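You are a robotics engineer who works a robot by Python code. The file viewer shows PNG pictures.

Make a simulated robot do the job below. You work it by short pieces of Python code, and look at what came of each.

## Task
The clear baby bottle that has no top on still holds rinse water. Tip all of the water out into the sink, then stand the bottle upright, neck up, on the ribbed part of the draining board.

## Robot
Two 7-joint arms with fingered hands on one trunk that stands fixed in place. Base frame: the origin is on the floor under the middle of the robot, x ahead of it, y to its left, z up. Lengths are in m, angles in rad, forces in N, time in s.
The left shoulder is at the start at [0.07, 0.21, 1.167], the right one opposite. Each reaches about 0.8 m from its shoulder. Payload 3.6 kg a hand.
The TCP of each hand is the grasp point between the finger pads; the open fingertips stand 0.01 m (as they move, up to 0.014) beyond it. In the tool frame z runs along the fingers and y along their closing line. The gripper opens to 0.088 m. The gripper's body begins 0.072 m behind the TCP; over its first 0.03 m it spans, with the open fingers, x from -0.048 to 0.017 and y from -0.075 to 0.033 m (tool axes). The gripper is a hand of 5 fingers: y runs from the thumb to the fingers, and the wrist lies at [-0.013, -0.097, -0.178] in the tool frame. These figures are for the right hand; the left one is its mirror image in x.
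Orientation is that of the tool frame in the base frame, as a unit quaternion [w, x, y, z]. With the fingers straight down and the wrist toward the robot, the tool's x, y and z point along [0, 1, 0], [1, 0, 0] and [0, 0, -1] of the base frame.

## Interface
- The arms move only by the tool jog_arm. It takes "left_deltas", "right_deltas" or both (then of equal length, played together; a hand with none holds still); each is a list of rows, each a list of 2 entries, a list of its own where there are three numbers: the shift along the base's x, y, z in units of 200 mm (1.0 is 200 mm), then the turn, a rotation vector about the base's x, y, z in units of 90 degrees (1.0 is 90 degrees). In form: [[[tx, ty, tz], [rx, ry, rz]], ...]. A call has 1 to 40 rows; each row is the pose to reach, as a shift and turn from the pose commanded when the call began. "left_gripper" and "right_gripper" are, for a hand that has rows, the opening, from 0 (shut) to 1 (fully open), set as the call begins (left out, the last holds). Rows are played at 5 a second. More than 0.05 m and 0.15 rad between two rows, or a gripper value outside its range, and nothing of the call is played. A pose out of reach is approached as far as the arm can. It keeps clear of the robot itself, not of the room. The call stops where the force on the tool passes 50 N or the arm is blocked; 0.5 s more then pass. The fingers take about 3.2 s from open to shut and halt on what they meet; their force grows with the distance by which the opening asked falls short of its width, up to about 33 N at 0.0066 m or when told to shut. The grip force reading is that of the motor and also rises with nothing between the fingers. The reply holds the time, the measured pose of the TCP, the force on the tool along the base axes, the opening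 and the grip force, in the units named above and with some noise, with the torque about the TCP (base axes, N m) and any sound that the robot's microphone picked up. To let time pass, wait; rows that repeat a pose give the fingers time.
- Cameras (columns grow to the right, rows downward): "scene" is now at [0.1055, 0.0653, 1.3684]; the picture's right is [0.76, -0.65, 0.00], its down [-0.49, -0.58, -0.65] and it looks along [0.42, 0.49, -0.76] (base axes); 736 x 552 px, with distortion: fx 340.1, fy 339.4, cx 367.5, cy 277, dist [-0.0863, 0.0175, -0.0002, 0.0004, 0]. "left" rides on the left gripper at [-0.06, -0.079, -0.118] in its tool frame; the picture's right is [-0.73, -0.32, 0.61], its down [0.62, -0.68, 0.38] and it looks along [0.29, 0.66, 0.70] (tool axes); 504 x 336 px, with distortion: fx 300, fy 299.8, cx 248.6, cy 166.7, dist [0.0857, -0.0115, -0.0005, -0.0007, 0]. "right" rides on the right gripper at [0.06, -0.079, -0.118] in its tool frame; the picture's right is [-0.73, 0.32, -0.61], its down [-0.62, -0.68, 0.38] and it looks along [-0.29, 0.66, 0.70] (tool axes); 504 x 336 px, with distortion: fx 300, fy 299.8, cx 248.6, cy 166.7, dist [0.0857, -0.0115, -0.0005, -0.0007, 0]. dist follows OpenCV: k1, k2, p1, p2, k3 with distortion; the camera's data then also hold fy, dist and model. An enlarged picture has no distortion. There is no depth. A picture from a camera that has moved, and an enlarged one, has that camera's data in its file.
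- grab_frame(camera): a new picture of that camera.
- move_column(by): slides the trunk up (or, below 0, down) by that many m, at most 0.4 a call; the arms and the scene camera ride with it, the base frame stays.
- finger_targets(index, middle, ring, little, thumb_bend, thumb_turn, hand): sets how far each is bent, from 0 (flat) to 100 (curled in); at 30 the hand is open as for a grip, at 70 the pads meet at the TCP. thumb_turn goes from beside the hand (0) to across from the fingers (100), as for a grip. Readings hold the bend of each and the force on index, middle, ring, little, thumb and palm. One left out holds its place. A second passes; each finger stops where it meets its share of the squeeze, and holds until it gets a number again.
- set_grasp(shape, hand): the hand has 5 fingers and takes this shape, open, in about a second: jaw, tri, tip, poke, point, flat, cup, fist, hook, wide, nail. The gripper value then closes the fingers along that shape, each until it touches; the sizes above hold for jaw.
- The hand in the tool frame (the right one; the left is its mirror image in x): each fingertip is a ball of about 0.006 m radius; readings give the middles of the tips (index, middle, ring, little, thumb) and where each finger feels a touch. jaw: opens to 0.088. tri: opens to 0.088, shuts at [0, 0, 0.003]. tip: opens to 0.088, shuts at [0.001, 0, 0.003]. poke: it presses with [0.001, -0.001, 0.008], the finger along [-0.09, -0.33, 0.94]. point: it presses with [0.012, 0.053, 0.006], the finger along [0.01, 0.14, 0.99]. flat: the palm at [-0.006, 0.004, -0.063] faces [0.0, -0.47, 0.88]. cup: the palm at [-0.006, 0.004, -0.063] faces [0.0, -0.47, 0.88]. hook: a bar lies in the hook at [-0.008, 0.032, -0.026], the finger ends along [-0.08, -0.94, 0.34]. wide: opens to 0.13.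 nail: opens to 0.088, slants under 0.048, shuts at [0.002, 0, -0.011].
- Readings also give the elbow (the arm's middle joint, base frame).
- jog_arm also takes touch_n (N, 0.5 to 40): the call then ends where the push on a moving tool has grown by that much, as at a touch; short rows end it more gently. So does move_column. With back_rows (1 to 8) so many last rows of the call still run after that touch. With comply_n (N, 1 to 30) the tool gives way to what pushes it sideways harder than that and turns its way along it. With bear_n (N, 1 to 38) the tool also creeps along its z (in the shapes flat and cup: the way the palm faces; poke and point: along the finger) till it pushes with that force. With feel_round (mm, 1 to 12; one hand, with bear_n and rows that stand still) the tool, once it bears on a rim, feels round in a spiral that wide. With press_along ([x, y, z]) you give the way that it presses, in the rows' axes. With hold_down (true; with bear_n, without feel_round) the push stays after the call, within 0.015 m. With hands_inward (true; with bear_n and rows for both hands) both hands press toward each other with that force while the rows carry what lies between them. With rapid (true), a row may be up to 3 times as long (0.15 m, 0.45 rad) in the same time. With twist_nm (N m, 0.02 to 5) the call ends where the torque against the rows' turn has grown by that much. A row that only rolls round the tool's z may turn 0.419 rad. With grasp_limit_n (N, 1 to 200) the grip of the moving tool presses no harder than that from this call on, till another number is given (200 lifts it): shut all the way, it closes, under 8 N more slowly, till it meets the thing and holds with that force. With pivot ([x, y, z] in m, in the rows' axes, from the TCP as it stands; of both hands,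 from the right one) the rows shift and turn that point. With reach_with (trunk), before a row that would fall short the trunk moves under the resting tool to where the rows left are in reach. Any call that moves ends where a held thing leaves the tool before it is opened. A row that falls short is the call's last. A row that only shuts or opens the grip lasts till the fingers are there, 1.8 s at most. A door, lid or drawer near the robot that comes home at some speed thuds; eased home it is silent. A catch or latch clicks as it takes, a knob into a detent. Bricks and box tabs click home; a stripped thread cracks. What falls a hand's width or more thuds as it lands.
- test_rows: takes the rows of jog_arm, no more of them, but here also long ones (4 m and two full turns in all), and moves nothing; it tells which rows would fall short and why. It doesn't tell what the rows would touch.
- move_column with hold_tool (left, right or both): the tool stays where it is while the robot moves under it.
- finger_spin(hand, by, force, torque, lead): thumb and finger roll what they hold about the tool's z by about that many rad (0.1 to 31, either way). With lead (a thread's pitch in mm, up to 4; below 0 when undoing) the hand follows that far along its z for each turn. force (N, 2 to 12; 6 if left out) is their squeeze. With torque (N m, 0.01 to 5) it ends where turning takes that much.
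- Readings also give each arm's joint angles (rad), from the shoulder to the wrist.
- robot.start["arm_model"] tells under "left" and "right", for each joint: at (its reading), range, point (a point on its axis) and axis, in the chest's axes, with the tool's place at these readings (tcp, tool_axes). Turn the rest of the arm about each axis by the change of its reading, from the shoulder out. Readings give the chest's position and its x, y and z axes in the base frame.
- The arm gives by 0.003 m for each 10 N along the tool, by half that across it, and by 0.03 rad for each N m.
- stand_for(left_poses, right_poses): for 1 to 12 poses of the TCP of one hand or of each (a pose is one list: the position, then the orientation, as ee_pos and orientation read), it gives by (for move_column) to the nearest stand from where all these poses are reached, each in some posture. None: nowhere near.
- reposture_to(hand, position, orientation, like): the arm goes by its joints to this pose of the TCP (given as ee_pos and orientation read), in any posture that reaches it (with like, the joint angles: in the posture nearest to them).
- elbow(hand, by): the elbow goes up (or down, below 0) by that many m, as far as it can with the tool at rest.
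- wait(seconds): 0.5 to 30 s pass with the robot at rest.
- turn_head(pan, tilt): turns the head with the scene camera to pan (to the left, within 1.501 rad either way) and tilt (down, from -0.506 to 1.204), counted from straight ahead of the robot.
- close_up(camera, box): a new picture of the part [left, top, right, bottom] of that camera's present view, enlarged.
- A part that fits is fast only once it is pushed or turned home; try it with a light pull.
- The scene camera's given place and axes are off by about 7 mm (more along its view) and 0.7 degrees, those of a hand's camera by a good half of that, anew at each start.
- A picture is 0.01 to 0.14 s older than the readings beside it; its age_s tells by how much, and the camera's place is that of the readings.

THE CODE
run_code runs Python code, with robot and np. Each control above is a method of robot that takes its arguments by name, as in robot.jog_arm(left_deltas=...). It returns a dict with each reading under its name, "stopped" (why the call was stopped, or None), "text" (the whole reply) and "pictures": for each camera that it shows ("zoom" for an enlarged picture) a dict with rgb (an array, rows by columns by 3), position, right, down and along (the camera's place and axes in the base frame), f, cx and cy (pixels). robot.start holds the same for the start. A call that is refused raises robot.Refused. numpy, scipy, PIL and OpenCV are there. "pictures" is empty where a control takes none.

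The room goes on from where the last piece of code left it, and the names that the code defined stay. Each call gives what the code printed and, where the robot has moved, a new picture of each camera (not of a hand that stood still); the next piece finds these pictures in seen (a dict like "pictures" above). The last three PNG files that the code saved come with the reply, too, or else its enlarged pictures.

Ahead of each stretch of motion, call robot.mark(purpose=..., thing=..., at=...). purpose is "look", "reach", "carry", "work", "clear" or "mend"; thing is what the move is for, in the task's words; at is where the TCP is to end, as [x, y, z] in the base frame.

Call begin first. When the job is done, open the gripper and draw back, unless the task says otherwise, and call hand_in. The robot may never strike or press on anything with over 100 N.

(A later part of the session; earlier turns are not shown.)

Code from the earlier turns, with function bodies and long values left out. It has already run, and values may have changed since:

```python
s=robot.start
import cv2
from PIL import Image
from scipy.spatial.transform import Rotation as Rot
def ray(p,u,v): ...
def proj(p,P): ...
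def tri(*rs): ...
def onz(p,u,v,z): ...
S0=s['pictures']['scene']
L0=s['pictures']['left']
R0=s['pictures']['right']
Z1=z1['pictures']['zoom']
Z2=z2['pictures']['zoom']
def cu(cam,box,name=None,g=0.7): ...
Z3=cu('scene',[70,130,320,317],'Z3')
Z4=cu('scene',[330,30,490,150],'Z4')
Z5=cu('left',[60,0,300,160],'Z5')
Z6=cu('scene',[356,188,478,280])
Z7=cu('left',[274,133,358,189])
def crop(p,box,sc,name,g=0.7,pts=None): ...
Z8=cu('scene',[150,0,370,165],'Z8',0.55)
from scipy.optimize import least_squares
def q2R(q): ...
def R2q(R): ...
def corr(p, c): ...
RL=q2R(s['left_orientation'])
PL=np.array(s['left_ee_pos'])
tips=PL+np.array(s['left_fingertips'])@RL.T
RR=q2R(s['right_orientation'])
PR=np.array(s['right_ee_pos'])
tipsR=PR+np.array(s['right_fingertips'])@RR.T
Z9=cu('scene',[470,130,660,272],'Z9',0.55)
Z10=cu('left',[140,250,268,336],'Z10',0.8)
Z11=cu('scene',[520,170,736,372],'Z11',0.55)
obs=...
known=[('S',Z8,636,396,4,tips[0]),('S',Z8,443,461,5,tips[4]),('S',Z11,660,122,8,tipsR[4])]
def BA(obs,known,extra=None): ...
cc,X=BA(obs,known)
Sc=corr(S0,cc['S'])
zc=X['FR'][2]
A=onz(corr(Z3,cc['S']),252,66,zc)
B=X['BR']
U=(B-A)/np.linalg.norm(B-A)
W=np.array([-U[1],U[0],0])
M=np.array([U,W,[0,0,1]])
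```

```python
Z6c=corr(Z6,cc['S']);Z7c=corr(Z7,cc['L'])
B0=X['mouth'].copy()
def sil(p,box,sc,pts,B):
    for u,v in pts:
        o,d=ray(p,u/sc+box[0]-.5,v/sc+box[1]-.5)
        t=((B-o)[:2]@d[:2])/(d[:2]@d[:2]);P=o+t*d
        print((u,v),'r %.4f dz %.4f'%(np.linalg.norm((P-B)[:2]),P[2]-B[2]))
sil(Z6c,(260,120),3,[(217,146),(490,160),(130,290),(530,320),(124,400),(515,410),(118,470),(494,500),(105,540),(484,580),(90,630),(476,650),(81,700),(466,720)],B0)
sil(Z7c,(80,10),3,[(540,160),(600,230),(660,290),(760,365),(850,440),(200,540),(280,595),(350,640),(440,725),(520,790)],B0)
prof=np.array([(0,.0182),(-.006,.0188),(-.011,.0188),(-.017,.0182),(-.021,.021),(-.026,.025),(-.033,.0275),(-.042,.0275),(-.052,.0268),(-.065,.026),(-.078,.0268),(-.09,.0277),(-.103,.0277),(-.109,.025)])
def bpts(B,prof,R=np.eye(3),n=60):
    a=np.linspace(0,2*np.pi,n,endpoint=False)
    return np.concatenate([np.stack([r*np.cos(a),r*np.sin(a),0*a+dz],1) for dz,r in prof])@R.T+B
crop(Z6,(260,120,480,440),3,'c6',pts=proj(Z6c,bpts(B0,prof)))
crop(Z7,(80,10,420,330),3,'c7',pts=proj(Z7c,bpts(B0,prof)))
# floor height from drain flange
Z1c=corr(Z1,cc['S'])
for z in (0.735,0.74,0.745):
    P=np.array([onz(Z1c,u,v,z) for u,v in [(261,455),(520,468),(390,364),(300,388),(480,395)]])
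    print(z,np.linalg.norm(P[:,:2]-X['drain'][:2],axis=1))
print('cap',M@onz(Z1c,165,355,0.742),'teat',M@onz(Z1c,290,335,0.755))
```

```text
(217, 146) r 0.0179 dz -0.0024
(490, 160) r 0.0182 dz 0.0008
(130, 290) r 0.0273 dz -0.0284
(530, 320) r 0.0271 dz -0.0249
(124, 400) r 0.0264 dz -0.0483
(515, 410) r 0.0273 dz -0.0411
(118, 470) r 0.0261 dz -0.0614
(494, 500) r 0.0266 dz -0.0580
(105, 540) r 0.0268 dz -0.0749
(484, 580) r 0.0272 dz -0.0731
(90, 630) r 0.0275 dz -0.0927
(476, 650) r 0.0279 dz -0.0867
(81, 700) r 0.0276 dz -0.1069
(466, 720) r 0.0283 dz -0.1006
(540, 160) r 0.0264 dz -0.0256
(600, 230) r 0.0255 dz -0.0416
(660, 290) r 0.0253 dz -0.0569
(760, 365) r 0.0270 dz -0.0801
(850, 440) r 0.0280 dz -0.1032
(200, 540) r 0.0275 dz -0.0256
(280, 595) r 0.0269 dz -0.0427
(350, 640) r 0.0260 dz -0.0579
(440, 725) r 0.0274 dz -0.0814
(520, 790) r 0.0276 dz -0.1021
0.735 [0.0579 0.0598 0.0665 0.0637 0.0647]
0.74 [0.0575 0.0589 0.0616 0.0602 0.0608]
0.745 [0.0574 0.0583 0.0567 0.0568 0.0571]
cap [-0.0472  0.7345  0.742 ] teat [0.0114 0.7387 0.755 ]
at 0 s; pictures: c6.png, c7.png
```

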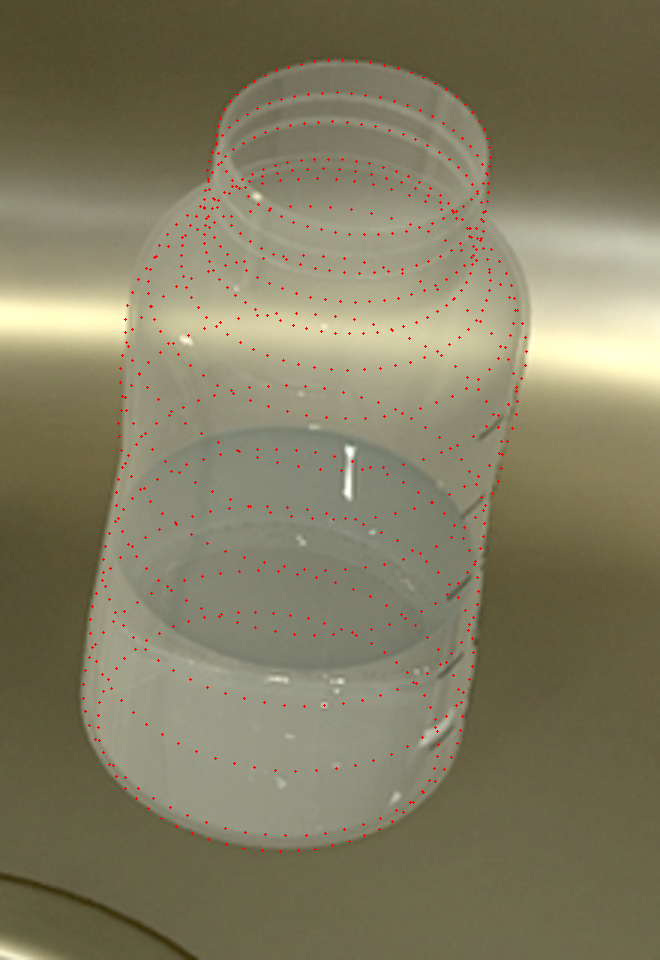

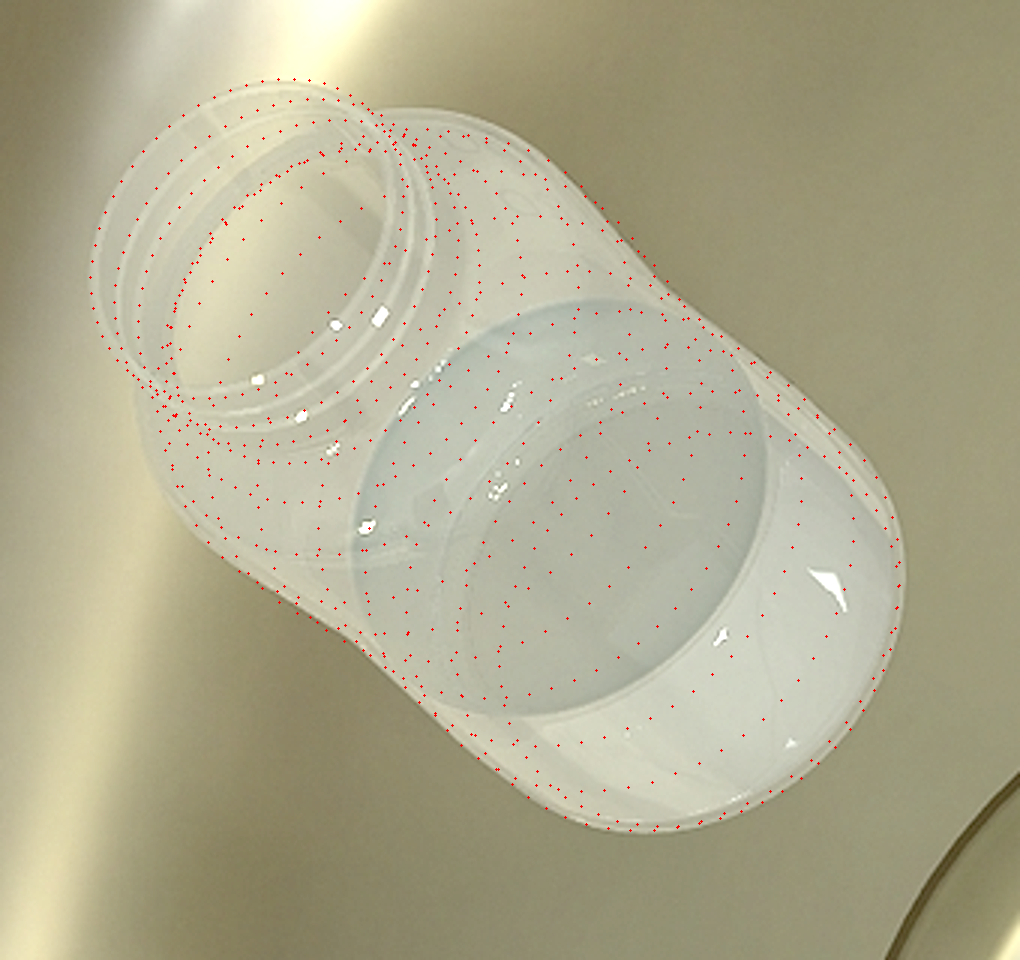

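```python
am=s['arm_model']['left']
AT=np.array(am['at']);PT=np.array(am['point']);AX=np.array(am['axis']);AX/=np.linalg.norm(AX,axis=1)[:,None];RG=np.array(am['range'])
TC=np.array(am['tcp']);TA=Rot.from_matrix(np.array(am['tool_axes']).T).as_matrix()
CH=np.array(s['chest position']);CA=np.array(s['chest axes']).T
def fk(q,ch=None):
    ch=CH if ch is None else ch
    R=CA.copy();t=ch.copy();pts=[];axs=[]
    for i in range(7):
        pts.append(R@PT[i]+t);axs.append(R@AX[i])
        Ri=cv2.Rodrigues(AX[i]*(q[i]-AT[i]))[0]
        t=R@(PT[i]-Ri@PT[i])+t;R=R@Ri
    return R@TC+t,R@TA,np.array(pts),np.array(axs)
def ik(q,P,R,ch=None,it=30):
    q=q.copy()
    for _ in range(it):
        p,r,pts,axs=fk(q,ch)
        e=np.r_[P-p,0.3*cv2.Rodrigues(R@r.T)[0].ravel()]
        if np.linalg.norm(e)<1e-4:break
        J=np.r_[np.cross(axs,p-pts).T,0.3*axs.T]
        q=np.clip(q+J.T@np.linalg.solve(J@J.T+1e-4*np.eye(6),e),RG[:,0]+.02,RG[:,1]-.02)
    return q,np.linalg.norm(e)
print(fk(AT)[0],fk(AT)[2])
U=np.array([.7071,-.7071,0]);W=np.array([.7071,.7071,0]);M=np.array([U,W,[0,0,1]])
def uw(u,w,z): return M.T@np.array([u,w,z])
def sdf(P):
    Q=np.atleast_2d(P)@M.T
    d=np.abs(Q[:,:2]-[0.058,0.688])-(np.array([.213,.181])-.09)
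    ins=-(np.linalg.norm(np.maximum(d,0),axis=1)+np.minimum(d.max(1),0)-.09) # >0 inside basin
    h=Q[:,2]-0.906
    a=np.where(ins>0,np.where(h>0,np.hypot(ins,h),np.minimum(ins+h*0.15,Q[:,2]-0.744)),np.where(Q[:,1]<0.38,np.hypot(np.maximum(h,0),0.38-Q[:,1]),h))
    def seg(A,B,r):
        A=np.array(A);B=np.array(B);t=np.clip((Q-A)@(B-A)/((B-A)@(B-A)),0,1);return np.linalg.norm(Q-A-t[:,None]*(B-A),axis=1)-r
    return np.minimum.reduce([a,seg([.06,.83,1.145],[.06,1.0,1.15],.025),seg([.06,1.0,.9],[.06,1.0,1.15],.05),1.04-Q[:,1],.45-Q[:,0]])
HS=np.array([[-.005,.052,.002,.009],[.009,.052,.003,.009],[.023,.052,0,.009],[.036,.05,-.016,.009],[0,-.05,0,.009],[0,-.04,-.04,.014],[-.003,-.033,-.065,.018],
 [-.01,.05,-.03,.011],[.038,.045,-.04,.011],[-.005,.025,-.07,.016],[.034,.02,-.07,.016],[.013,-.02,-.095,.035],[.013,-.055,-.125,.042],[.013,-.097,-.178,.048],[-.06,-.085,-.126,.028]])
def clear(q,ch=None):
    p,r,pts,axs=fk(q,ch)
    h=(sdf(p+HS[:,:3]@r.T)-HS[:,3])
    fa=np.array([pts[5]+(pts[4]-pts[5])*t for t in np.linspace(.2,1.3,10)])
    return h[:11].min(),h[11:].min(),(sdf(fa)-.05).min(),(sdf(pts[3])-.06).min()
def Rg(th,psi):
    th,psi=np.radians([th,psi]);f=np.array([np.cos(psi),np.sin(psi),0]);up=np.array([0,0,1.])
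    z=f*np.cos(th)-up*np.sin(th);x=-f*np.sin(th)-up*np.cos(th)
    return np.stack([x,np.cross(z,x),z],1)
def slerp(R0,R1,t): return Rot.from_rotvec(Rot.from_matrix(R1@R0.T).as_rotvec()*t).as_matrix()@R0
def sim(q,path,ch=None):
    out=[]
    for P,R in path:
        q,e=ik(q,P,R,ch);out.append((q,e,clear(q,ch)))
    return out
G=B0+[0,0,-.052]
for th in (35,40,45):
  for psi in (-20,-10,0,10,20):
    R=Rg(th,psi);pre=G-R[:,2]*0.07+[0,0,.05]
    path=[(PL+(pre-PL)*t,slerp(RL,R,t)) for t in np.linspace(0,1,20)]+[(pre+(G-pre)*t,R) for t in np.linspace(0,1,6)]
    o=sim(AT,path);q=o[-1][0]
    print(th,psi,q.round(2),'err %.4f'%max(a[1] for a in o),np.array(o[-1][2]).round(3),'elbow',fk(q)[2][3].round(2),'wrist uw',(M@fk(q)[2][5]).round(3))
```

```text
[0.344  0.4517 1.1652] [[ 0.0699  0.1439  1.1671]
 [ 0.0699  0.2118  1.1671]
 [ 0.0324  0.2929  1.1889]
 [-0.0302  0.4903  1.2528]
 [ 0.0597  0.4999  1.2899]
 [ 0.247   0.4642  1.343 ]
 [ 0.2801  0.4642  1.2991]]
35 -20 [ 0.74  1.06 -1.28  1.31 -0.19 -0.58  2.98] err 0.0008 [0.027 0.056 0.017 0.078] elbow [0.19 0.47 1.04] wrist uw [0.01  0.613 0.892]
35 -10 [ 0.75  1.01 -1.27  1.34 -0.12 -0.81  2.98] err 0.0010 [0.027 0.041 0.013 0.071] elbow [0.2  0.46 1.04] wrist uw [0.038 0.599 0.892]
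35 0 [ 0.75  0.94 -1.23  1.33 -0.08 -1.01  2.98] err 0.0009 [0.027 0.032 0.005 0.059] elbow [0.21 0.44 1.02] wrist uw [0.068 0.589 0.892]
35 10 [ 0.74  0.85 -1.16  1.28 -0.06 -1.19  2.98] err 0.0174 [ 0.027  0.028 -0.003  0.044] elbow [0.23 0.42 1.01] wrist uw [0.099 0.585 0.892]
35 20 [ 0.74  0.74 -1.07  1.19 -0.08 -1.34  2.98] err 0.1015 [ 0.027  0.029 -0.01   0.03 ] elbow [0.24 0.4  1.  ] wrist uw [0.131 0.586 0.892]
40 -20 [ 0.81  1.07 -1.34  1.33 -0.02 -0.61  2.81] err 0.0000 [0.029 0.062 0.03  0.087] elbow [0.2  0.47 1.05] wrist uw [0.018 0.617 0.905]
40 -10 [ 0.83  1.02 -1.34  1.35  0.02 -0.83  2.86] err 0.0000 [0.03  0.048 0.025 0.081] elbow [0.21 0.46 1.05] wrist uw [0.045 0.604 0.905]
40 0 [ 0.82  0.95 -1.29  1.33  0.05 -1.03  2.88] err 0.0000 [0.03  0.04  0.018 0.069] elbow [0.22 0.44 1.04] wrist uw [0.074 0.595 0.905]
40 10 [ 0.91  0.88 -1.4   1.28  0.13 -1.2   2.98] err 0.0226 [0.03  0.037 0.019 0.072] elbow [0.25 0.43 1.04] wrist uw [0.104 0.592 0.905]
40 20 [ 0.88  0.77 -1.28  1.18  0.12 -1.35  2.98] err 0.0936 [0.03  0.039 0.013 0.055] elbow [0.26 0.41 1.02] wrist uw [0.134 0.594 0.905]
45 -20 [ 0.76  1.05 -1.2   1.33  0.13 -0.66  2.54] err 0.0000 [0.029 0.066 0.034 0.08 ] elbow [0.2  0.46 1.05] wrist uw [0.026 0.621 0.917]
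45 -10 [ 0.77  1.   -1.2   1.35  0.12 -0.87  2.64] err 0.0000 [0.031 0.055 0.029 0.073] elbow [0.21 0.46 1.04] wrist uw [0.053 0.609 0.917]
45 0 [ 0.77  0.93 -1.16  1.32  0.12 -1.06  2.7 ] err 0.0000 [0.031 0.047 0.023 0.062] elbow [0.22 0.44 1.03] wrist uw [0.081 0.602 0.917]
45 10 [ 1.04  0.88 -1.56  1.27  0.28 -1.2   2.94] err 0.0275 [0.031 0.045 0.034 0.091] elbow [0.26 0.43 1.06] wrist uw [0.11  0.6   0.917]
45 20 [ 1.04  0.79 -1.52  1.17  0.33 -1.34  2.98] err 0.0728 [0.031 0.048 0.034 0.083] elbow [0.28 0.41 1.05] wrist uw [0.138 0.603 0.917]
at 0 s; pictures: none, as the robot has not moved
```

```python
def rows(path,P0,R0):
    return [[((P-P0)/0.2).tolist(),(Rot.from_matrix(R@R0.T).as_rotvec()/(np.pi/2)).tolist()] for P,R in path]
def steps(path,P0,R0):
    pp=[(P0,R0)]+list(path)
    return max(np.linalg.norm(b[0]-a[0]) for a,b in zip(pp,pp[1:])),max(Rot.from_matrix(b[1]@a[1].T).magnitude() for a,b in zip(pp,pp[1:]))
def ease(n,a=.25,b=.25):
    t=np.linspace(0,1,1001);v=np.minimum(1,np.minimum((t+1e-9)/max(a,1e-9),(1-t+1e-9)/max(b,1e-9)));c=np.cumsum(v);c=(c-c[0])/(c[-1]-c[0])
    return np.interp(np.arange(1,n+1)/n,t,c)
def bez(ps,t):
    ps=[np.array(p,float) for p in ps]
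    while len(ps)>1: ps=[a+(b-a)*t for a,b in zip(ps,ps[1:])]
    return ps[0]
A7=np.array([0,.603,.798]);A7/=np.linalg.norm(A7);WR=np.array([.013,-.097,-.178])
for TH,PSI in ((40,-22),(40,-30),(43,-25)):
    RG0=Rg(TH,PSI);pre=G-RG0[:,2]*0.10+[0,0,.04]
    path=[(bez([PL,pre-RG0[:,2]*0.07+[0,0,.05],pre],t),slerp(RL,RG0,min(1,t*1.05))) for t in ease(18)]
    path2=[(bez([pre,G-RG0[:,2]*0.05,G],t),RG0) for t in ease(6)]
    o=sim(AT,path+path2)
    print(TH,PSI,steps(path,PL,RL))
    for (q,e,c),(P,R) in list(zip(o,path+path2))[2::3]: print(P.round(3),q.round(2),'%.4f'%e,np.round(c,3),fk(q)[2][3].round(3))
    r=robot.test_rows(left_deltas=rows(path+path2,PL,RL));print(r)
```

```text
40 -22 (np.float64(0.03017507627856369), 0.1119876623857377)
[0.367 0.462 1.14 ] [ 1.03  2.04 -0.73  2.06  1.83 -1.08  0.28] 0.0000 [0.186 0.248 0.309 0.286] [-0.023  0.494  1.248]
[0.422 0.481 1.078] [ 0.96  1.96 -0.91  2.02  1.61 -0.77  0.62] 0.0000 [0.138 0.192 0.281 0.271] [0.002 0.504 1.237]
[0.471 0.494 1.017] [ 0.89  1.83 -1.06  1.95  1.2  -0.55  1.2 ] 0.0001 [0.119 0.162 0.208 0.246] [0.037 0.515 1.212]
[0.511 0.499 0.963] [ 0.94  1.67 -1.26  1.88  0.63 -0.51  1.97] 0.0000 [0.105 0.12  0.141 0.21 ] [0.073 0.52  1.176]
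[0.539 0.497 0.919] [ 0.92  1.52 -1.36  1.81  0.23 -0.62  2.61] 0.0000 [0.079 0.096 0.093 0.18 ] [0.108 0.517 1.146]
[0.546 0.494 0.905] [ 0.91  1.48 -1.37  1.77  0.17 -0.64  2.69] 0.0000 [0.074 0.084 0.082 0.17 ] [0.119 0.514 1.136]
[0.582 0.48  0.842] [ 0.85  1.27 -1.38  1.55  0.03 -0.61  2.8 ] 0.0000 [0.05  0.058 0.049 0.127] [0.163 0.496 1.093]
[0.617 0.466 0.8  ] [ 0.84  1.08 -1.38  1.32 -0.04 -0.57  2.83] 0.0000 [0.029 0.065 0.032 0.091] [0.2   0.468 1.057]
{'stopped': None, 'text': 'every row is in reach\nleft fingertips at the last pose, as now bent (base frame): [[0.64, 0.507, 0.803], [0.632, 0.511, 0.792], [0.622, 0.516, 0.783], [0.602, 0.521, 0.784], [0.599, 0.417, 0.8]]', 'every row is in reach': '', 'left fingertips at the last pose, as now bent (base frame)': [[0.64, 0.507, 0.803], [0.632, 0.511, 0.792], [0.622, 0.516, 0.783], [0.602, 0.521, 0.784], [0.599, 0.417, 0.8]], 'pictures': {}}
40 -30 (np.float64(0.03119671769959998), 0.10382559818416909)
[0.368 0.464 1.14 ] [ 1.03  2.03 -0.72  2.04  1.84 -1.09  0.26] 0.0000 [0.184 0.246 0.308 0.284] [-0.021  0.495  1.247]
[0.425 0.488 1.078] [ 0.96  1.93 -0.91  1.96  1.69 -0.8   0.51] 0.0000 [0.132 0.185 0.281 0.266] [0.008 0.507 1.232]
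[0.477 0.505 1.017] [ 0.88  1.8  -1.05  1.85  1.44 -0.53  0.91] 0.0000 [0.112 0.152 0.209 0.242] [0.043 0.516 1.208]
[0.517 0.511 0.963] [ 0.87  1.66 -1.18  1.76  0.94 -0.38  1.6 ] 0.0001 [0.092 0.116 0.142 0.21 ] [0.077 0.52  1.176]
[0.544 0.507 0.919] [ 0.86  1.53 -1.29  1.7   0.33 -0.39  2.43] 0.0000 [0.067 0.085 0.09  0.181] [0.106 0.517 1.147]
[0.551 0.504 0.905] [ 0.84  1.49 -1.29  1.67  0.23 -0.41  2.55] 0.0000 [0.062 0.079 0.078 0.171] [0.115 0.515 1.137]
[0.584 0.485 0.842] [ 0.78  1.28 -1.28  1.47  0.04 -0.4   2.68] 0.0000 [0.043 0.07  0.044 0.124] [0.157 0.497 1.09 ]
[0.617 0.466 0.8  ] [ 0.76  1.09 -1.27  1.26 -0.04 -0.38  2.7 ] 0.0000 [0.027 0.073 0.027 0.087] [0.192 0.471 1.053]
{'stopped': None, 'text': 'every row is in reach\nleft fingertips at the last pose, as now bent (base frame): [[0.645, 0.504, 0.803], [0.639, 0.509, 0.792], [0.629, 0.514, 0.783], [0.61, 0.523, 0.784], [0.593, 0.42, 0.8]]', 'every row is in reach': '', 'left fingertips at the last pose, as now bent (base frame)': [[0.645, 0.504, 0.803], [0.639, 0.509, 0.792], [0.629, 0.514, 0.783], [0.61, 0.523, 0.784], [0.593, 0.42, 0.8]], 'pictures': {}}
43 -25 (np.float64(0.030327487013480606), 0.10667929696397785)
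[0.368 0.462 1.141] [ 1.02  2.03 -0.71  2.05  1.83 -1.09  0.28] 0.0000 [0.184 0.247 0.309 0.285] [-0.021  0.495  1.248]
[0.425 0.483 1.081] [ 0.94  1.94 -0.88  1.99  1.62 -0.81  0.59] 0.0000 [0.133 0.186 0.285 0.269] [0.008 0.506 1.235]
[0.477 0.497 1.021] [ 0.87  1.8  -1.    1.91  1.28 -0.6   1.1 ] 0.0000 [0.111 0.152 0.215 0.244] [0.044 0.516 1.21 ]
[0.517 0.502 0.967] [ 0.86  1.65 -1.14  1.83  0.79 -0.53  1.77] 0.0000 [0.102 0.128 0.151 0.209] [0.079 0.52  1.175]
[0.544 0.499 0.923] [ 0.84  1.52 -1.22  1.77  0.39 -0.59  2.39] 0.0000 [0.074 0.103 0.105 0.179] [0.109 0.517 1.145]
[0.551 0.497 0.909] [ 0.82  1.47 -1.23  1.74  0.32 -0.6   2.48] 0.0000 [0.069 0.1   0.094 0.168] [0.119 0.514 1.134]
[0.584 0.481 0.844] [ 0.77  1.26 -1.24  1.53  0.16 -0.57  2.57] 0.0000 [0.047 0.071 0.054 0.122] [0.16  0.496 1.088]
[0.617 0.466 0.8  ] [ 0.77  1.07 -1.24  1.31  0.09 -0.53  2.58] 0.0000 [0.028 0.072 0.032 0.085] [0.195 0.468 1.051]
{'stopped': None, 'text': 'every row is in reach\nleft fingertips at the last pose, as now bent (base frame): [[0.642, 0.506, 0.803], [0.634, 0.511, 0.792], [0.624, 0.516, 0.784], [0.604, 0.522, 0.786], [0.596, 0.418, 0.8]]', 'every row is in reach': '', 'left fingertips at the last pose, as now bent (base frame)': [[0.642, 0.506, 0.803], [0.634, 0.511, 0.792], [0.624, 0.516, 0.784], [0.604, 0.522, 0.786], [0.596, 0.418, 0.8]], 'pictures': {}}
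at 0 s; pictures: scene
```

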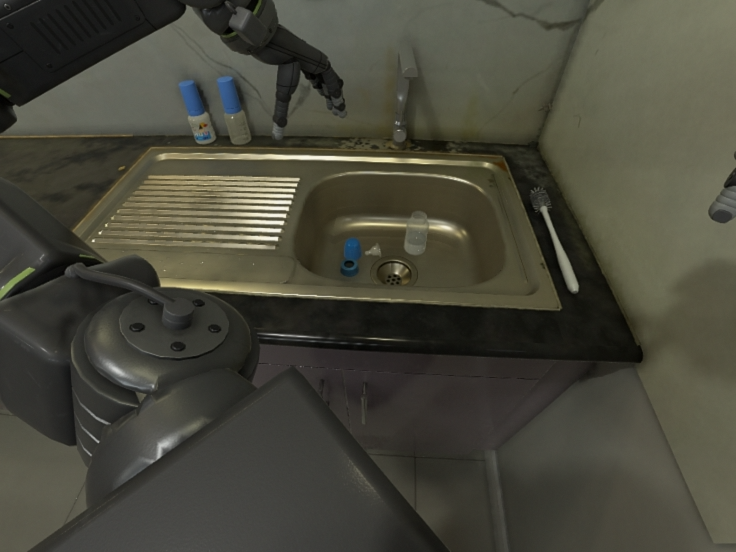

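```python
TH,PSI=42,-24
RG0=Rg(TH,PSI);G=B0+[0,0,-.054]
pre=G-RG0[:,2]*0.10+[0,0,.04]
path=[(bez([PL,pre-RG0[:,2]*0.07+[0,0,.05],pre],t),slerp(RL,RG0,min(1,t*1.05))) for t in ease(18)]
path2=[(bez([pre,G-RG0[:,2]*0.05,G],t),RG0) for t in ease(6)]
qg=sim(AT,path+path2)[-1][0]
bt=RG0.T@[0,0,1];mt=RG0.T@(B0-G)
def Rp(phi,pit,yaw=0):
    a=RG0@A7;k=np.cross(a,[0,0,1]);k/=np.linalg.norm(k)
    return (Rot.from_rotvec([0,0,np.radians(yaw)])*Rot.from_rotvec(k*np.radians(pit))*Rot.from_rotvec(a*np.radians(phi))).as_matrix()@RG0
HSc=HS.copy();HSc[:5,1]*=0.66
def lip(P,R):
    b=R@bt;d=np.array([0,0,-1.])+b*b[2];d/=np.linalg.norm(d)+1e-9
    return P+R@mt+d*0.018,np.degrees(np.arccos(np.clip(b[2],-1,1)))
def stream(P,R):
    l,_=lip(P,R);C=P+HSc[:,:3]@R.T;d=C-l;d[:,2]=np.maximum(d[:,2],0)
    c=np.linalg.norm(d,axis=1)-HSc[:,3];return c.min(),c.argmin()
def show(q,path,every=1,ch=None):
    o=sim(q,path,ch)
    for i,((q,e,c),(P,R)) in enumerate(zip(o,path)):
        if i%every==every-1 or i==len(o)-1:
            l,t=lip(P,R);bc=(sdf(np.array([P+R@(mt-bt*k) for k in (0.01,.05,.085)]))-.032).min()
            print(i,'tcp',(M@P).round(3),'lip',(M@l).round(3),'tilt %3.0f'%t,'st %.3f/%d'%stream(P,R),q.round(2),'%.3f'%e,np.round(c,3),'b %.3f'%bc)
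    return o[-1][0]
from scipy.interpolate import PchipInterpolator as PC
# key: s, roll, pitch, yaw, tcp u,w,z
g=M@G
key=np.array([[0,0,0,0,g[0],g[1],g[2]+.04],[.25,45,8,0,.110,.745,.855],[.5,90,17,0,.110,.73,.875],[.75,135,27,0,.118,.73,.91],[1,175,38,0,.125,.73,.945]])
f=PC(key[:,0],key[:,1:])
pp=[(uw(*f(t)[3:]),Rp(*f(t)[:3])) for t in np.linspace(0,1,17)]
qp=show(qg,pp)
for psi in (0,15,30,45):
  for u in (-.26,-.32):
    Pp=uw(u,.716,.90+.056);R=Rg(TH,psi)
    pth=[(bez([G,G+[0,0,.3],Pp+[0,0,.15],Pp],t),slerp(RG0,R,t)) for t in np.linspace(0,1,30)]
    print(psi,u,end=' ');show(qg,pth,100)
```

```text
0 tcp [0.107 0.766 0.838] lip [0.107 0.766 0.892] tilt   0 st 0.024/4 [ 0.87  1.15 -1.31  1.42  0.16 -0.59  2.58] 0.000 [0.034 0.077 0.058 0.109] b 0.031
1 tcp [0.108 0.76  0.842] lip [0.13  0.744 0.892] tilt  10 st 0.011/4 [ 0.89  1.16 -1.35  1.46  0.09 -0.62  2.46] 0.000 [0.04  0.072 0.061 0.114] b 0.036
2 tcp [0.109 0.755 0.846] lip [0.136 0.732 0.891] tilt  20 st 0.015/4 [ 0.92  1.18 -1.39  1.5   0.03 -0.65  2.33] 0.000 [0.046 0.067 0.06  0.118] b 0.041
3 tcp [0.11  0.75  0.851] lip [0.141 0.721 0.888] tilt  30 st 0.022/4 [ 0.95  1.19 -1.43  1.54 -0.03 -0.68  2.2 ] 0.000 [0.051 0.061 0.057 0.122] b 0.048
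4 tcp [0.11  0.745 0.855] lip [0.144 0.71  0.885] tilt  40 st 0.030/4 [ 0.98  1.19 -1.47  1.58 -0.08 -0.72  2.06] 0.000 [0.058 0.055 0.054 0.126] b 0.055
5 tcp [0.11  0.74  0.859] lip [0.146 0.701 0.88 ] tilt  50 st 0.037/4 [ 1.01  1.2  -1.51  1.61 -0.14 -0.77  1.92] 0.000 [0.066 0.049 0.049 0.128] b 0.064
6 tcp [0.11  0.735 0.864] lip [0.146 0.692 0.875] tilt  61 st 0.044/4 [ 1.03  1.2  -1.55  1.65 -0.19 -0.82  1.77] 0.000 [0.075 0.041 0.044 0.131] b 0.072
7 tcp [0.11  0.732 0.869] lip [0.145 0.686 0.869] tilt  71 st 0.046/5 [ 1.06  1.19 -1.59  1.68 -0.24 -0.87  1.62] 0.000 [0.084 0.033 0.039 0.132] b 0.075
8 tcp [0.11  0.73  0.875] lip [0.142 0.684 0.865] tilt  82 st 0.047/5 [ 1.08  1.19 -1.63  1.7  -0.29 -0.91  1.47] 0.000 [0.091 0.027 0.034 0.133] b 0.077
9 tcp [0.111 0.73  0.882] lip [0.14  0.685 0.862] tilt  93 st 0.048/5 [ 1.11  1.17 -1.66  1.71 -0.34 -0.95  1.31] 0.000 [0.097 0.021 0.03  0.134] b 0.078
10 tcp [0.113 0.73  0.891] lip [0.137 0.688 0.862] tilt 103 st 0.049/5 [ 1.13  1.16 -1.7   1.72 -0.38 -1.    1.14] 0.000 [0.096 0.016 0.027 0.134] b 0.080
11 tcp [0.116 0.73  0.901] lip [0.134 0.692 0.863] tilt 113 st 0.050/5 [ 1.16  1.14 -1.74  1.72 -0.42 -1.05  0.98] 0.000 [0.09  0.011 0.023 0.134] b 0.082
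12 tcp [0.118 0.73  0.91 ] lip [0.131 0.697 0.865] tilt 123 st 0.052/5 [ 1.18  1.12 -1.78  1.72 -0.46 -1.09  0.83] 0.000 [0.086 0.006 0.019 0.134] b 0.085
13 tcp [0.12  0.73  0.919] lip [0.128 0.703 0.869] tilt 132 st 0.053/5 [ 1.19  1.1  -1.81  1.71 -0.5  -1.14  0.68] 0.000 [ 0.084 -0.     0.014  0.134] b 0.090
14 tcp [0.122 0.73  0.928] lip [0.125 0.71  0.874] tilt 140 st 0.054/0 [ 1.21  1.07 -1.85  1.69 -0.55 -1.18  0.54] 0.000 [ 0.084 -0.006  0.008  0.133] b 0.096
15 tcp [0.123 0.73  0.936] lip [0.123 0.716 0.881] tilt 148 st 0.050/7 [ 1.22  1.05 -1.88  1.67 -0.59 -1.22  0.41] 0.000 [ 0.085 -0.011  0.003  0.132] b 0.103
16 tcp [0.125 0.73  0.945] lip [0.123 0.722 0.889] tilt 153 st 0.046/7 [ 1.23  1.03 -1.92  1.65 -0.63 -1.26  0.28] 0.000 [ 0.086 -0.015 -0.001  0.132] b 0.110
0 -0.26 29 tcp [-0.26   0.716  0.956] lip [-0.26   0.716  1.01 ] tilt   0 st 0.024/4 [ 1.38  2.12 -1.82  1.83  0.41 -0.46  2.47] 0.000 [0.024 0.069 0.126 0.231] b -0.013
0 -0.32 29 tcp [-0.32   0.716  0.956] lip [-0.32   0.716  1.01 ] tilt   0 st 0.024/4 [ 1.4   2.17 -1.85  1.69  0.62 -0.29  2.21] 0.000 [0.024 0.069 0.126 0.234] b -0.013
15 -0.26 29 tcp [-0.26   0.716  0.956] lip [-0.26   0.716  1.01 ] tilt   0 st 0.024/4 [ 1.2   2.04 -1.71  1.93  0.32 -0.79  2.82] 0.000 [0.024 0.069 0.129 0.244] b -0.013
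15 -0.32 29 tcp [-0.32   0.716  0.956] lip [-0.32   0.716  1.01 ] tilt   0 st 0.024/4 [ 1.31  2.13 -1.8   1.81  0.36 -0.62  2.68] 0.000 [0.024 0.069 0.127 0.242] b -0.013
30 -0.26 29 tcp [-0.26   0.716  0.956] lip [-0.26   0.716  1.01 ] tilt   0 st 0.024/4 [ 1.07  1.95 -1.58  1.95  0.41 -1.11  2.98] 0.000 [0.024 0.069 0.129 0.243] b -0.013
30 -0.32 29 tcp [-0.32   0.716  0.956] lip [-0.32   0.716  1.01 ] tilt   0 st 0.024/4 [ 1.14  2.04 -1.68  1.86  0.4  -0.93  2.93] 0.000 [0.024 0.069 0.13  0.25 ] b -0.013
45 -0.26 29 tcp [-0.26   0.716  0.956] lip [-0.26   0.716  1.01 ] tilt   0 st 0.024/4 [ 1.29  1.83 -1.69  1.9   0.49 -1.39  2.98] 0.021 [0.021 0.067 0.125 0.212] b -0.013
45 -0.32 29 tcp [-0.32   0.716  0.956] lip [-0.32   0.716  1.01 ] tilt   0 st 0.024/4 [ 1.23  1.94 -1.68  1.84  0.49 -1.26  2.98] 0.002 [0.024 0.069 0.127 0.227] b -0.013
at 0 s; pictures: none, as the robot has not moved
```

```python
CP,CR=PL.copy(),np.array([[0,1,0],[1,0,0],[0,0,-1.]])
def go(path,**kw):
    global CP,CR,last
    print('steps',steps(path,CP,CR))
    last=robot.jog_arm(left_deltas=rows(path,CP,CR),**kw)
    if last['stopped'] is None: CP,CR=path[-1][0].copy(),path[-1][1].copy()
    else: CP,CR=np.array(last['left_ee_pos']),q2R(last['left_orientation'])
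    print('stopped:',last['stopped']);print('\n'.join(l for l in last['text'].split('\n') if not l.startswith('right_')))
    print('off',np.array(last['left_ee_pos'])-path[-1][0],Rot.from_matrix(q2R(last['left_orientation'])@path[-1][1].T).as_rotvec())
    return last
robot.mark(purpose='reach',thing='the clear baby bottle that has no top on',at=G.tolist())
r1=go(path)
```

```text
steps (np.float64(0.030439341306494637), 0.10845274885828839)
stopped: None
t: 4.7
left_ee_pos: [0.5506, 0.4935, 0.9061]
left_orientation: [0.4, 0.189, 0.893, -0.084]
left_contact_force: [-0.1, 0.2, -0.6]
left_moment: [0.0, 0.0, -0.04]
left_width: 0.0878
left_grasp_force: 0.0
left_shape: jaw
left_bend: [30.0, 30.0, 30.0, 30.0, 30.0, 97.0]
left_finger forces: [0.0, 0.0, 0.0, 0.1, 0.0, 0.0]
left_fingertips: [[-0.0049, 0.049, 0.0027], [0.0085, 0.0496, 0.0024], [0.0239, 0.0498, -0.0003], [0.0364, 0.0482, -0.0158], [0.0, -0.0505, 0.0011]]
left_joint angles: [0.813, 1.478, -1.244, 1.765, 0.241, -0.618, 2.574]
left_elbow: [0.1166, 0.5137, 1.1375]
left joints allow a turn about the tool's z of: [0.524, -2.443]
trunk travel left (down, up): [-0.703, 0.237]
chest position: [0.002, 0.0018, 1.1664]
chest axes: [[1.0, 0.0, -0.002], [0.0, 1.0, -0.0017], [0.002, 0.0017, 1.0]]
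head pan, tilt: [0.864, 0.862]
off [ 0.001  -0.0024  0.0008] [-0.0007 -0.0044  0.0023]
at 5 s; pictures: scene, left
```

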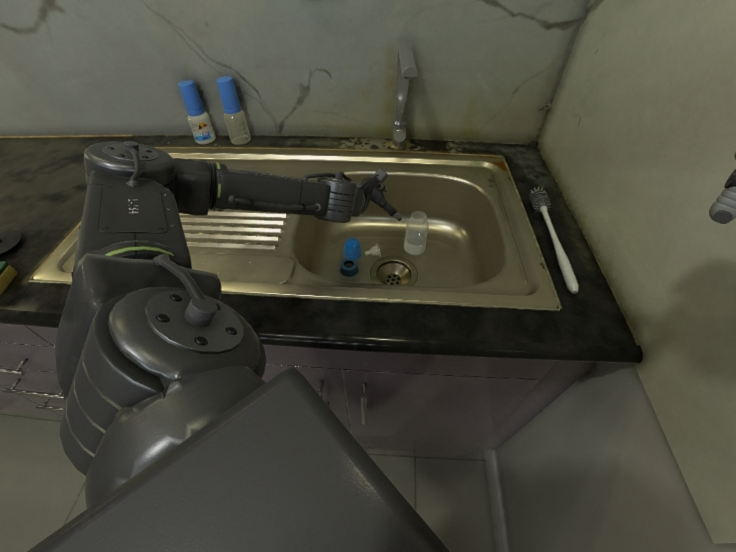

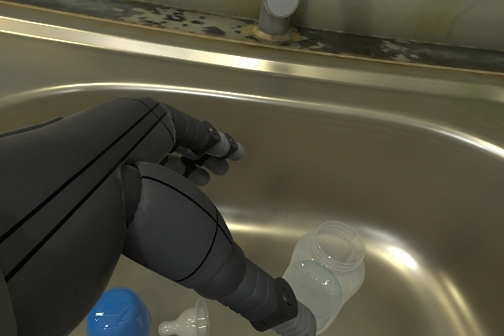

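```python
L1=seen['left'];S1=seen['scene']
Z12=cu('left',[235,212,421,336])
crop(Z12,(100,0,400,336),3,'c12',pts=proj(corr(Z12,cc['L']),bpts(B0,prof[[0,-1]])))
Z13=cu('scene',[290,150,450,270],'Z13',0.55)
print(proj(corr(Z12,cc['L']),[B0,X['water']]))
print(M@tri(ray(corr(Z4,cc['S']),315,490),ray(corr(L1,cc['L']),281,1))[0])
```

```text
[[285.3033  81.8104]
 [209.1782 205.7328]]
[0.0532 0.972  0.9459]
at 5 s; pictures: c12.png, Z13.png
```

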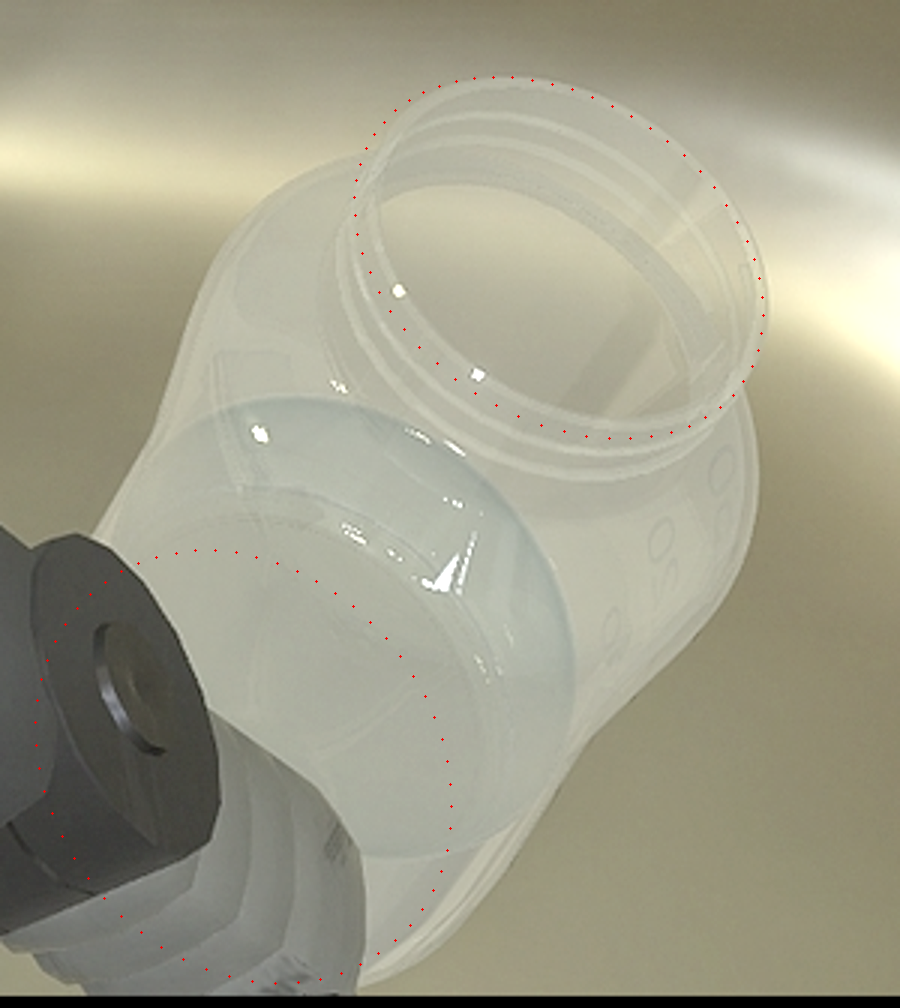

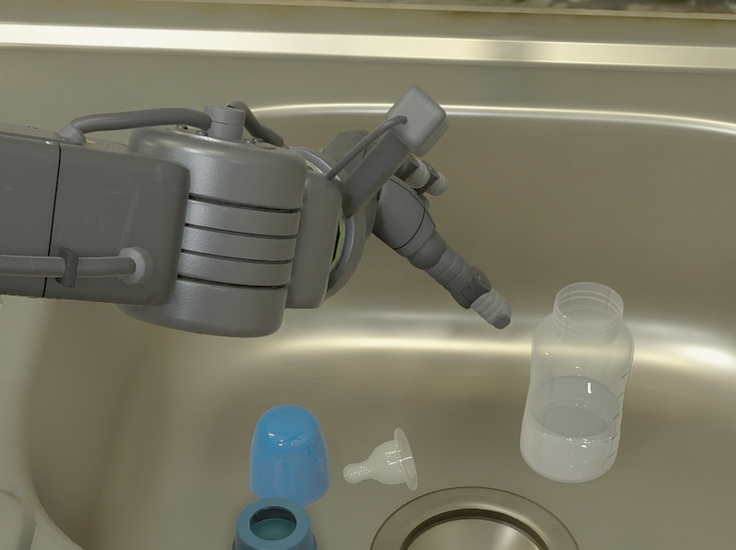

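```python
obs['mouth'].append(('L',Z12,288.2,82.5,3));obs['water'].append(('L',Z12,209.8,208.3,4))
cc,X=BA(obs,known)
B0=X['mouth'].copy();G=B0+[0,0,-.054];print(G)
HS[13,3]=.06;HSc[13,3]=.06
off=np.array(r1['left_ee_pos'])-CP
Gc=G-off*[1,1,0]+0.001*np.array([np.cos(np.radians(PSI)),np.sin(np.radians(PSI)),0])
path2=[(bez([CP,Gc-RG0[:,2]*0.05,Gc],t),RG0) for t in ease(10,.2,.45)]
show(np.array(r1['left_joint angles']),path2,2)
if np.linalg.norm(B0-[0.6175,0.4657,0.8524])<0.006: r2=go(path2)
```

```text
cost 5.648932664291769
mouth [0.6169 0.4651 0.8536] [0.0037 0.0017 0.0047]
water [0.6168 0.4648 0.7809] [0.0037 0.0018 0.0054]
drain [0.5176 0.4378 0.7195] [0.0032 0.0019 0.0062]
ring [0.4432 0.5183 0.764 ] [0.0028 0.0029 0.0059]
spout [0.6311 0.5448 1.1449] [0.0057 0.0036 0.0031]
BR [0.9155 0.4483 0.9074] [0.008  0.0027 0.0054]
FR [0.5664 0.0967 0.9072] [0.0047 0.0018 0.0054]
brush [0.614  0.0992 0.9162] [0.0078 0.0018 0.0083]
rib0 [0.4529 0.716  0.8995] [0.0033 0.0048 0.0052]
rib1 [0.4371 0.7001 0.8995] [0.0031 0.0047 0.0052]
rib2 [0.4214 0.6841 0.8995] [0.0029 0.0045 0.0052]
rib3 [0.4054 0.6679 0.8995] [0.0027 0.0043 0.0052]
{'S': array([ 0.002 , -0.0023,  0.0047,  0.0026,  0.006 ,  0.0066]), 'L': array([-0.001 ,  0.0003, -0.0035, -0.0043, -0.0011,  0.0004]), 'R': array([ 0.0008,  0.0004,  0.0009, -0.001 ,  0.0021, -0.0001])}
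[0.6169 0.4651 0.7996]
1 tcp [0.048 0.743 0.885] lip [0.048 0.743 0.939] tilt   0 st 0.024/4 [ 0.8   1.41 -1.25  1.68  0.21 -0.6   2.59] 0.000 [0.063 0.07  0.075 0.154] b 0.078
3 tcp [0.068 0.752 0.849] lip [0.068 0.752 0.903] tilt   0 st 0.024/4 [ 0.77  1.28 -1.26  1.56  0.12 -0.58  2.63] 0.000 [0.05  0.056 0.053 0.126] b 0.042
5 tcp [0.088 0.759 0.82 ] lip [0.088 0.759 0.874] tilt   0 st 0.024/4 [ 0.76  1.17 -1.26  1.43  0.07 -0.56  2.65] 0.000 [0.038 0.054 0.039 0.103] b 0.013
7 tcp [0.101 0.765 0.804] lip [0.101 0.765 0.858] tilt   0 st 0.024/4 [ 0.77  1.1  -1.26  1.34  0.05 -0.54  2.65] 0.000 [0.03  0.057 0.032 0.089] b -0.003
9 tcp [0.106 0.766 0.8  ] lip [0.106 0.766 0.854] tilt   0 st 0.024/4 [ 0.77  1.07 -1.26  1.31  0.04 -0.53  2.65] 0.000 [0.028 0.058 0.03  0.085] b -0.007
steps (np.float64(0.021692674319758777), 2.497492107576708e-16)
stopped: None
t: 7.3
left_ee_pos: [0.6169, 0.4651, 0.8011]
left_orientation: [0.4, 0.19, 0.893, -0.084]
left_contact_force: [0.2, -0.1, -0.7]
left_moment: [-0.01, -0.01, -0.03]
left_width: 0.0878
left_grasp_force: 0.1
left_shape: jaw
left_bend: [30.0, 30.0, 30.0, 30.0, 30.0, 97.0]
left_finger forces: [0.0, 0.0, 0.0, 0.0, 0.0, 0.1]
left_fingertips: [[-0.0049, 0.049, 0.0027], [0.0085, 0.0496, 0.0024], [0.0239, 0.0498, -0.0003], [0.0364, 0.0482, -0.0158], [0.0, -0.0505, 0.0011]]
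left_joint angles: [0.773, 1.087, -1.272, 1.33, 0.023, -0.545, 2.681]
left_elbow: [0.1922, 0.4708, 1.0535]
left joints allow a turn about the tool's z of: [0.524, -1.745]
trunk travel left (down, up): [-0.703, 0.237]
chest position: [0.0024, 0.0016, 1.1669]
chest axes: [[1.0, 0.0, -0.0023], [0.0, 1.0, -0.0015], [0.0023, 0.0015, 1.0]]
head pan, tilt: [0.864, 0.862]
off [ 0.0001 -0.002   0.0015] [ 0.0001 -0.0045  0.0005]
at 7 s; pictures: scene, left
```

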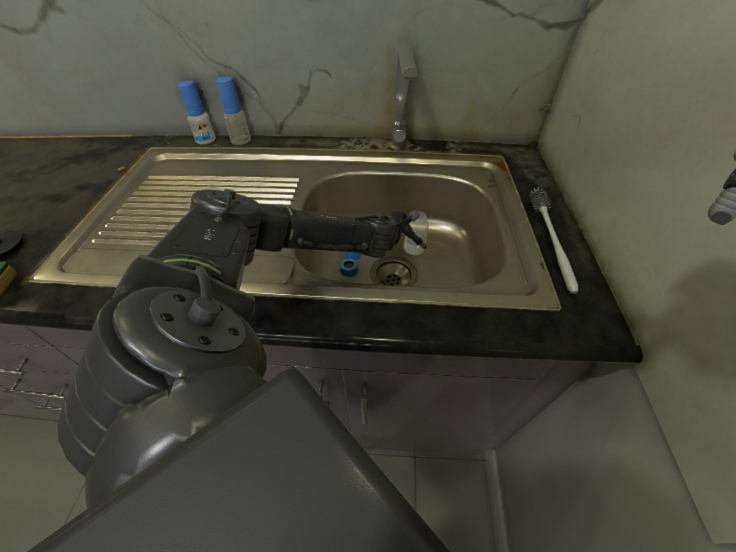

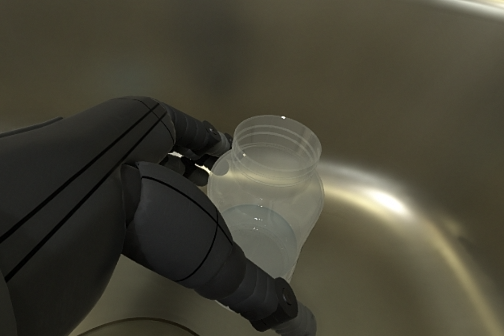

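```python
L2=seen['left']
Z14=cu('left',[150,100,402,268])
crop(Z14,(100,0,400,336),3,'c14',pts=proj(corr(Z14,cc['L']),bpts(B0,prof[[0]])))
Z15=cu('scene',[350,185,470,275],'Z15',0.55)
```

```text
at 7 s; pictures: c14.png, Z15.png
```

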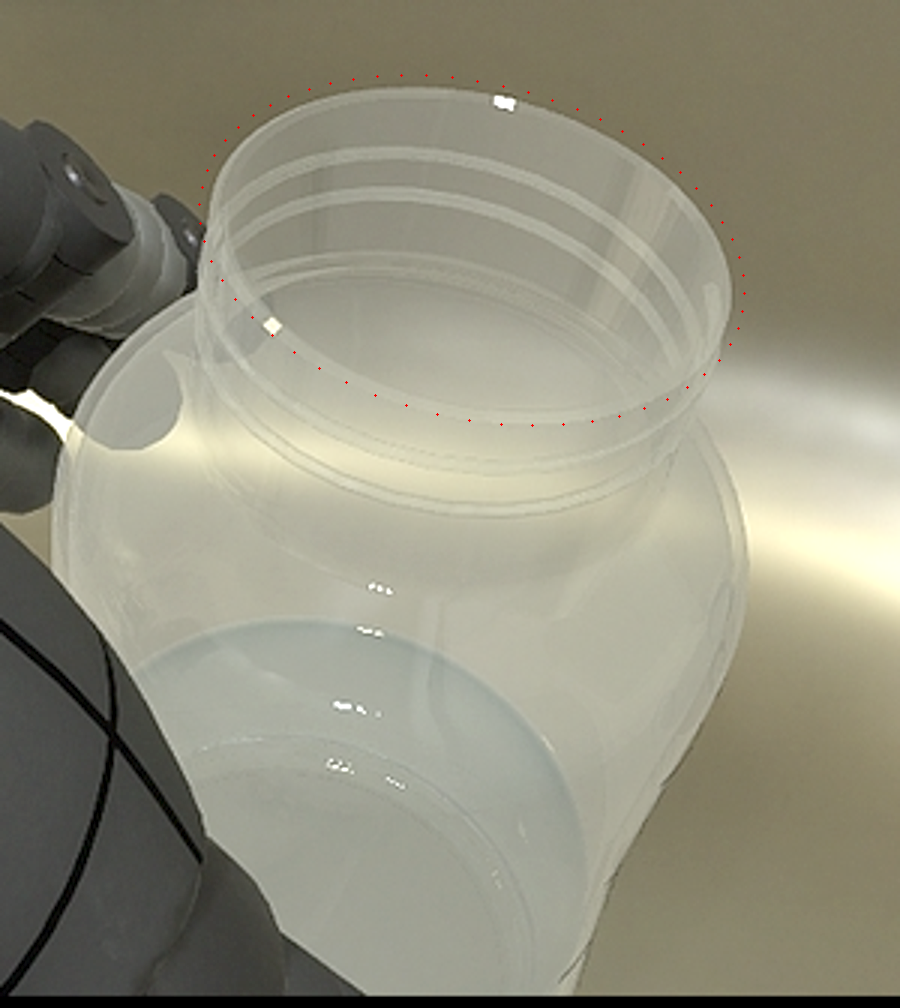

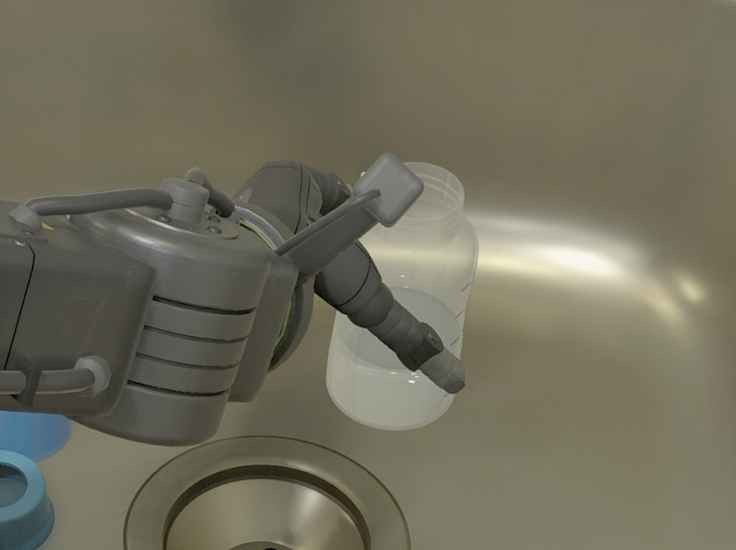

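```python
rims=[('L',Z14,(100,0),[(420,86),(731,295),(208,222),(530,424),(260,130),(620,143),(700,215),(680,393),(330,372)]),
('L',Z12,(100,0),[(515,75),(768,310),(362,195),(620,427),(400,110),(700,167)]),
('L',Z7,(80,10),[(275,80),(90,272),(395,205),(210,395)]),
('S',Z6,(260,120),[(345,60),(218,140),(490,157),(360,233)])]
def BA2():
    names=list(obs)
    sig={'S':np.array([.004,.004,.007,.008,.008,.008]),'L':np.array([.0023,.0023,.004,.005,.005,.005]),'R':np.array([.0023,.0023,.004,.005,.005,.005])}
    def f(x):
        c={k:x[6*i:6*i+6] for i,k in enumerate('SLR')};Y=dict(zip(names,x[19:].reshape(-1,3)))
        r=[c[k]/sig[k] for k in 'SLR']
        for n in names:
            for k,p,u,v,sg in obs[n]: r.append((proj(corr(p,c[k]),Y[n])[0]-[u,v])/np.hypot(sg,p['f']*0.001))
        for k,p,u,v,sg,P in known: r.append((proj(corr(p,c[k]),P)[0]-[u,v])/sg)
        for k,p,b,pts in rims:
            pc=corr(p,c[k])
            r.append([(np.linalg.norm(onz(pc,u/3+b[0]-.5,v/3+b[1]-.5,Y['mouth'][2])-Y['mouth'])-x[18])/0.0005 for u,v in pts])
        r.append((Y['mouth']-Y['water'])[:2]/0.001)
        r.append([(Y['BR'][2]-Y['FR'][2])/0.001,(Y['rib0'][2]-Y['rib3'][2])/0.0005,(Y['rib1'][2]-Y['rib3'][2])/0.0005,(Y['rib2'][2]-Y['rib3'][2])/0.0005,(Y['rib0'][2]-Y['FR'][2]+0.004)/0.004])
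        return np.concatenate(r)
    o=least_squares(f,np.r_[np.zeros(18),.018,np.array([X[n] for n in names]).ravel()],x_scale=0.01)
    x=o.x;sd=np.sqrt(np.diag(np.linalg.inv(o.jac.T@o.jac)))
    c={k:x[6*i:6*i+6] for i,k in enumerate('SLR')};Y=dict(zip(names,x[19:].reshape(-1,3)))
    print(o.cost,'r',x[18],c)
    for i,n in enumerate(names): print(n,Y[n],sd[19+3*i:22+3*i],M@Y[n])
    return c,Y
cc,X=BA2()
B0=X['mouth'].copy()
P2=np.array(r2['left_ee_pos']);R2=q2R(r2['left_orientation'])
fw=np.array([np.cos(np.radians(PSI)),np.sin(np.radians(PSI)),0])
print('forward',(B0-P2)@fw,'side',(B0-P2)@R2[:,1],'up',(B0-P2)[2])
```

```text
8.109396815889177 r 0.018008128251078077 {'S': array([ 0.0015, -0.0025,  0.0045,  0.0021,  0.007 ,  0.008 ]), 'L': array([-0.0003,  0.0001, -0.0028, -0.0044, -0.0032,  0.003 ]), 'R': array([ 0.001 ,  0.0004,  0.0011, -0.001 ,  0.0026, -0.0001])}
mouth [0.6197 0.4663 0.851 ] [0.0017 0.001  0.002 ] [0.1084 0.7679 0.851 ]
water [0.6194 0.4661 0.7776] [0.002  0.0011 0.0025] [0.1084 0.7675 0.7776]
drain [0.5196 0.4391 0.7163] [0.0025 0.0014 0.004 ] [0.0569 0.6779 0.7163]
ring [0.4448 0.5199 0.7614] [0.0023 0.0023 0.0043] [-0.0531  0.6821  0.7614]
spout [0.6318 0.5445 1.1446] [0.0054 0.0033 0.0027] [0.0617 0.8318 1.1446]
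BR [0.919  0.4487 0.9053] [0.006  0.0025 0.0035] [0.3325 0.9671 0.9053]
FR [0.5679 0.0963 0.9051] [0.0037 0.0015 0.0035] [0.3335 0.4696 0.9051]
brush [0.6156 0.0987 0.9143] [0.0073 0.0015 0.0077] [0.3655 0.5051 0.9143]
rib0 [0.4548 0.7185 0.8976] [0.0021 0.0031 0.0032] [-0.1864  0.8296  0.8976]
rib1 [0.439  0.7025 0.8975] [0.002  0.003  0.0033] [-0.1863  0.8071  0.8975]
rib2 [0.4231 0.6863 0.8975] [0.0019 0.0029 0.0033] [-0.1861  0.7845  0.8975]
rib3 [0.407  0.6701 0.8976] [0.0018 0.0027 0.0032] [-0.186   0.7616  0.8976]
forward 0.0020441929542367437 side 0.0023667606530654805 up 0.04990193727606407
at 7 s; pictures: none, as the robot has not moved
```

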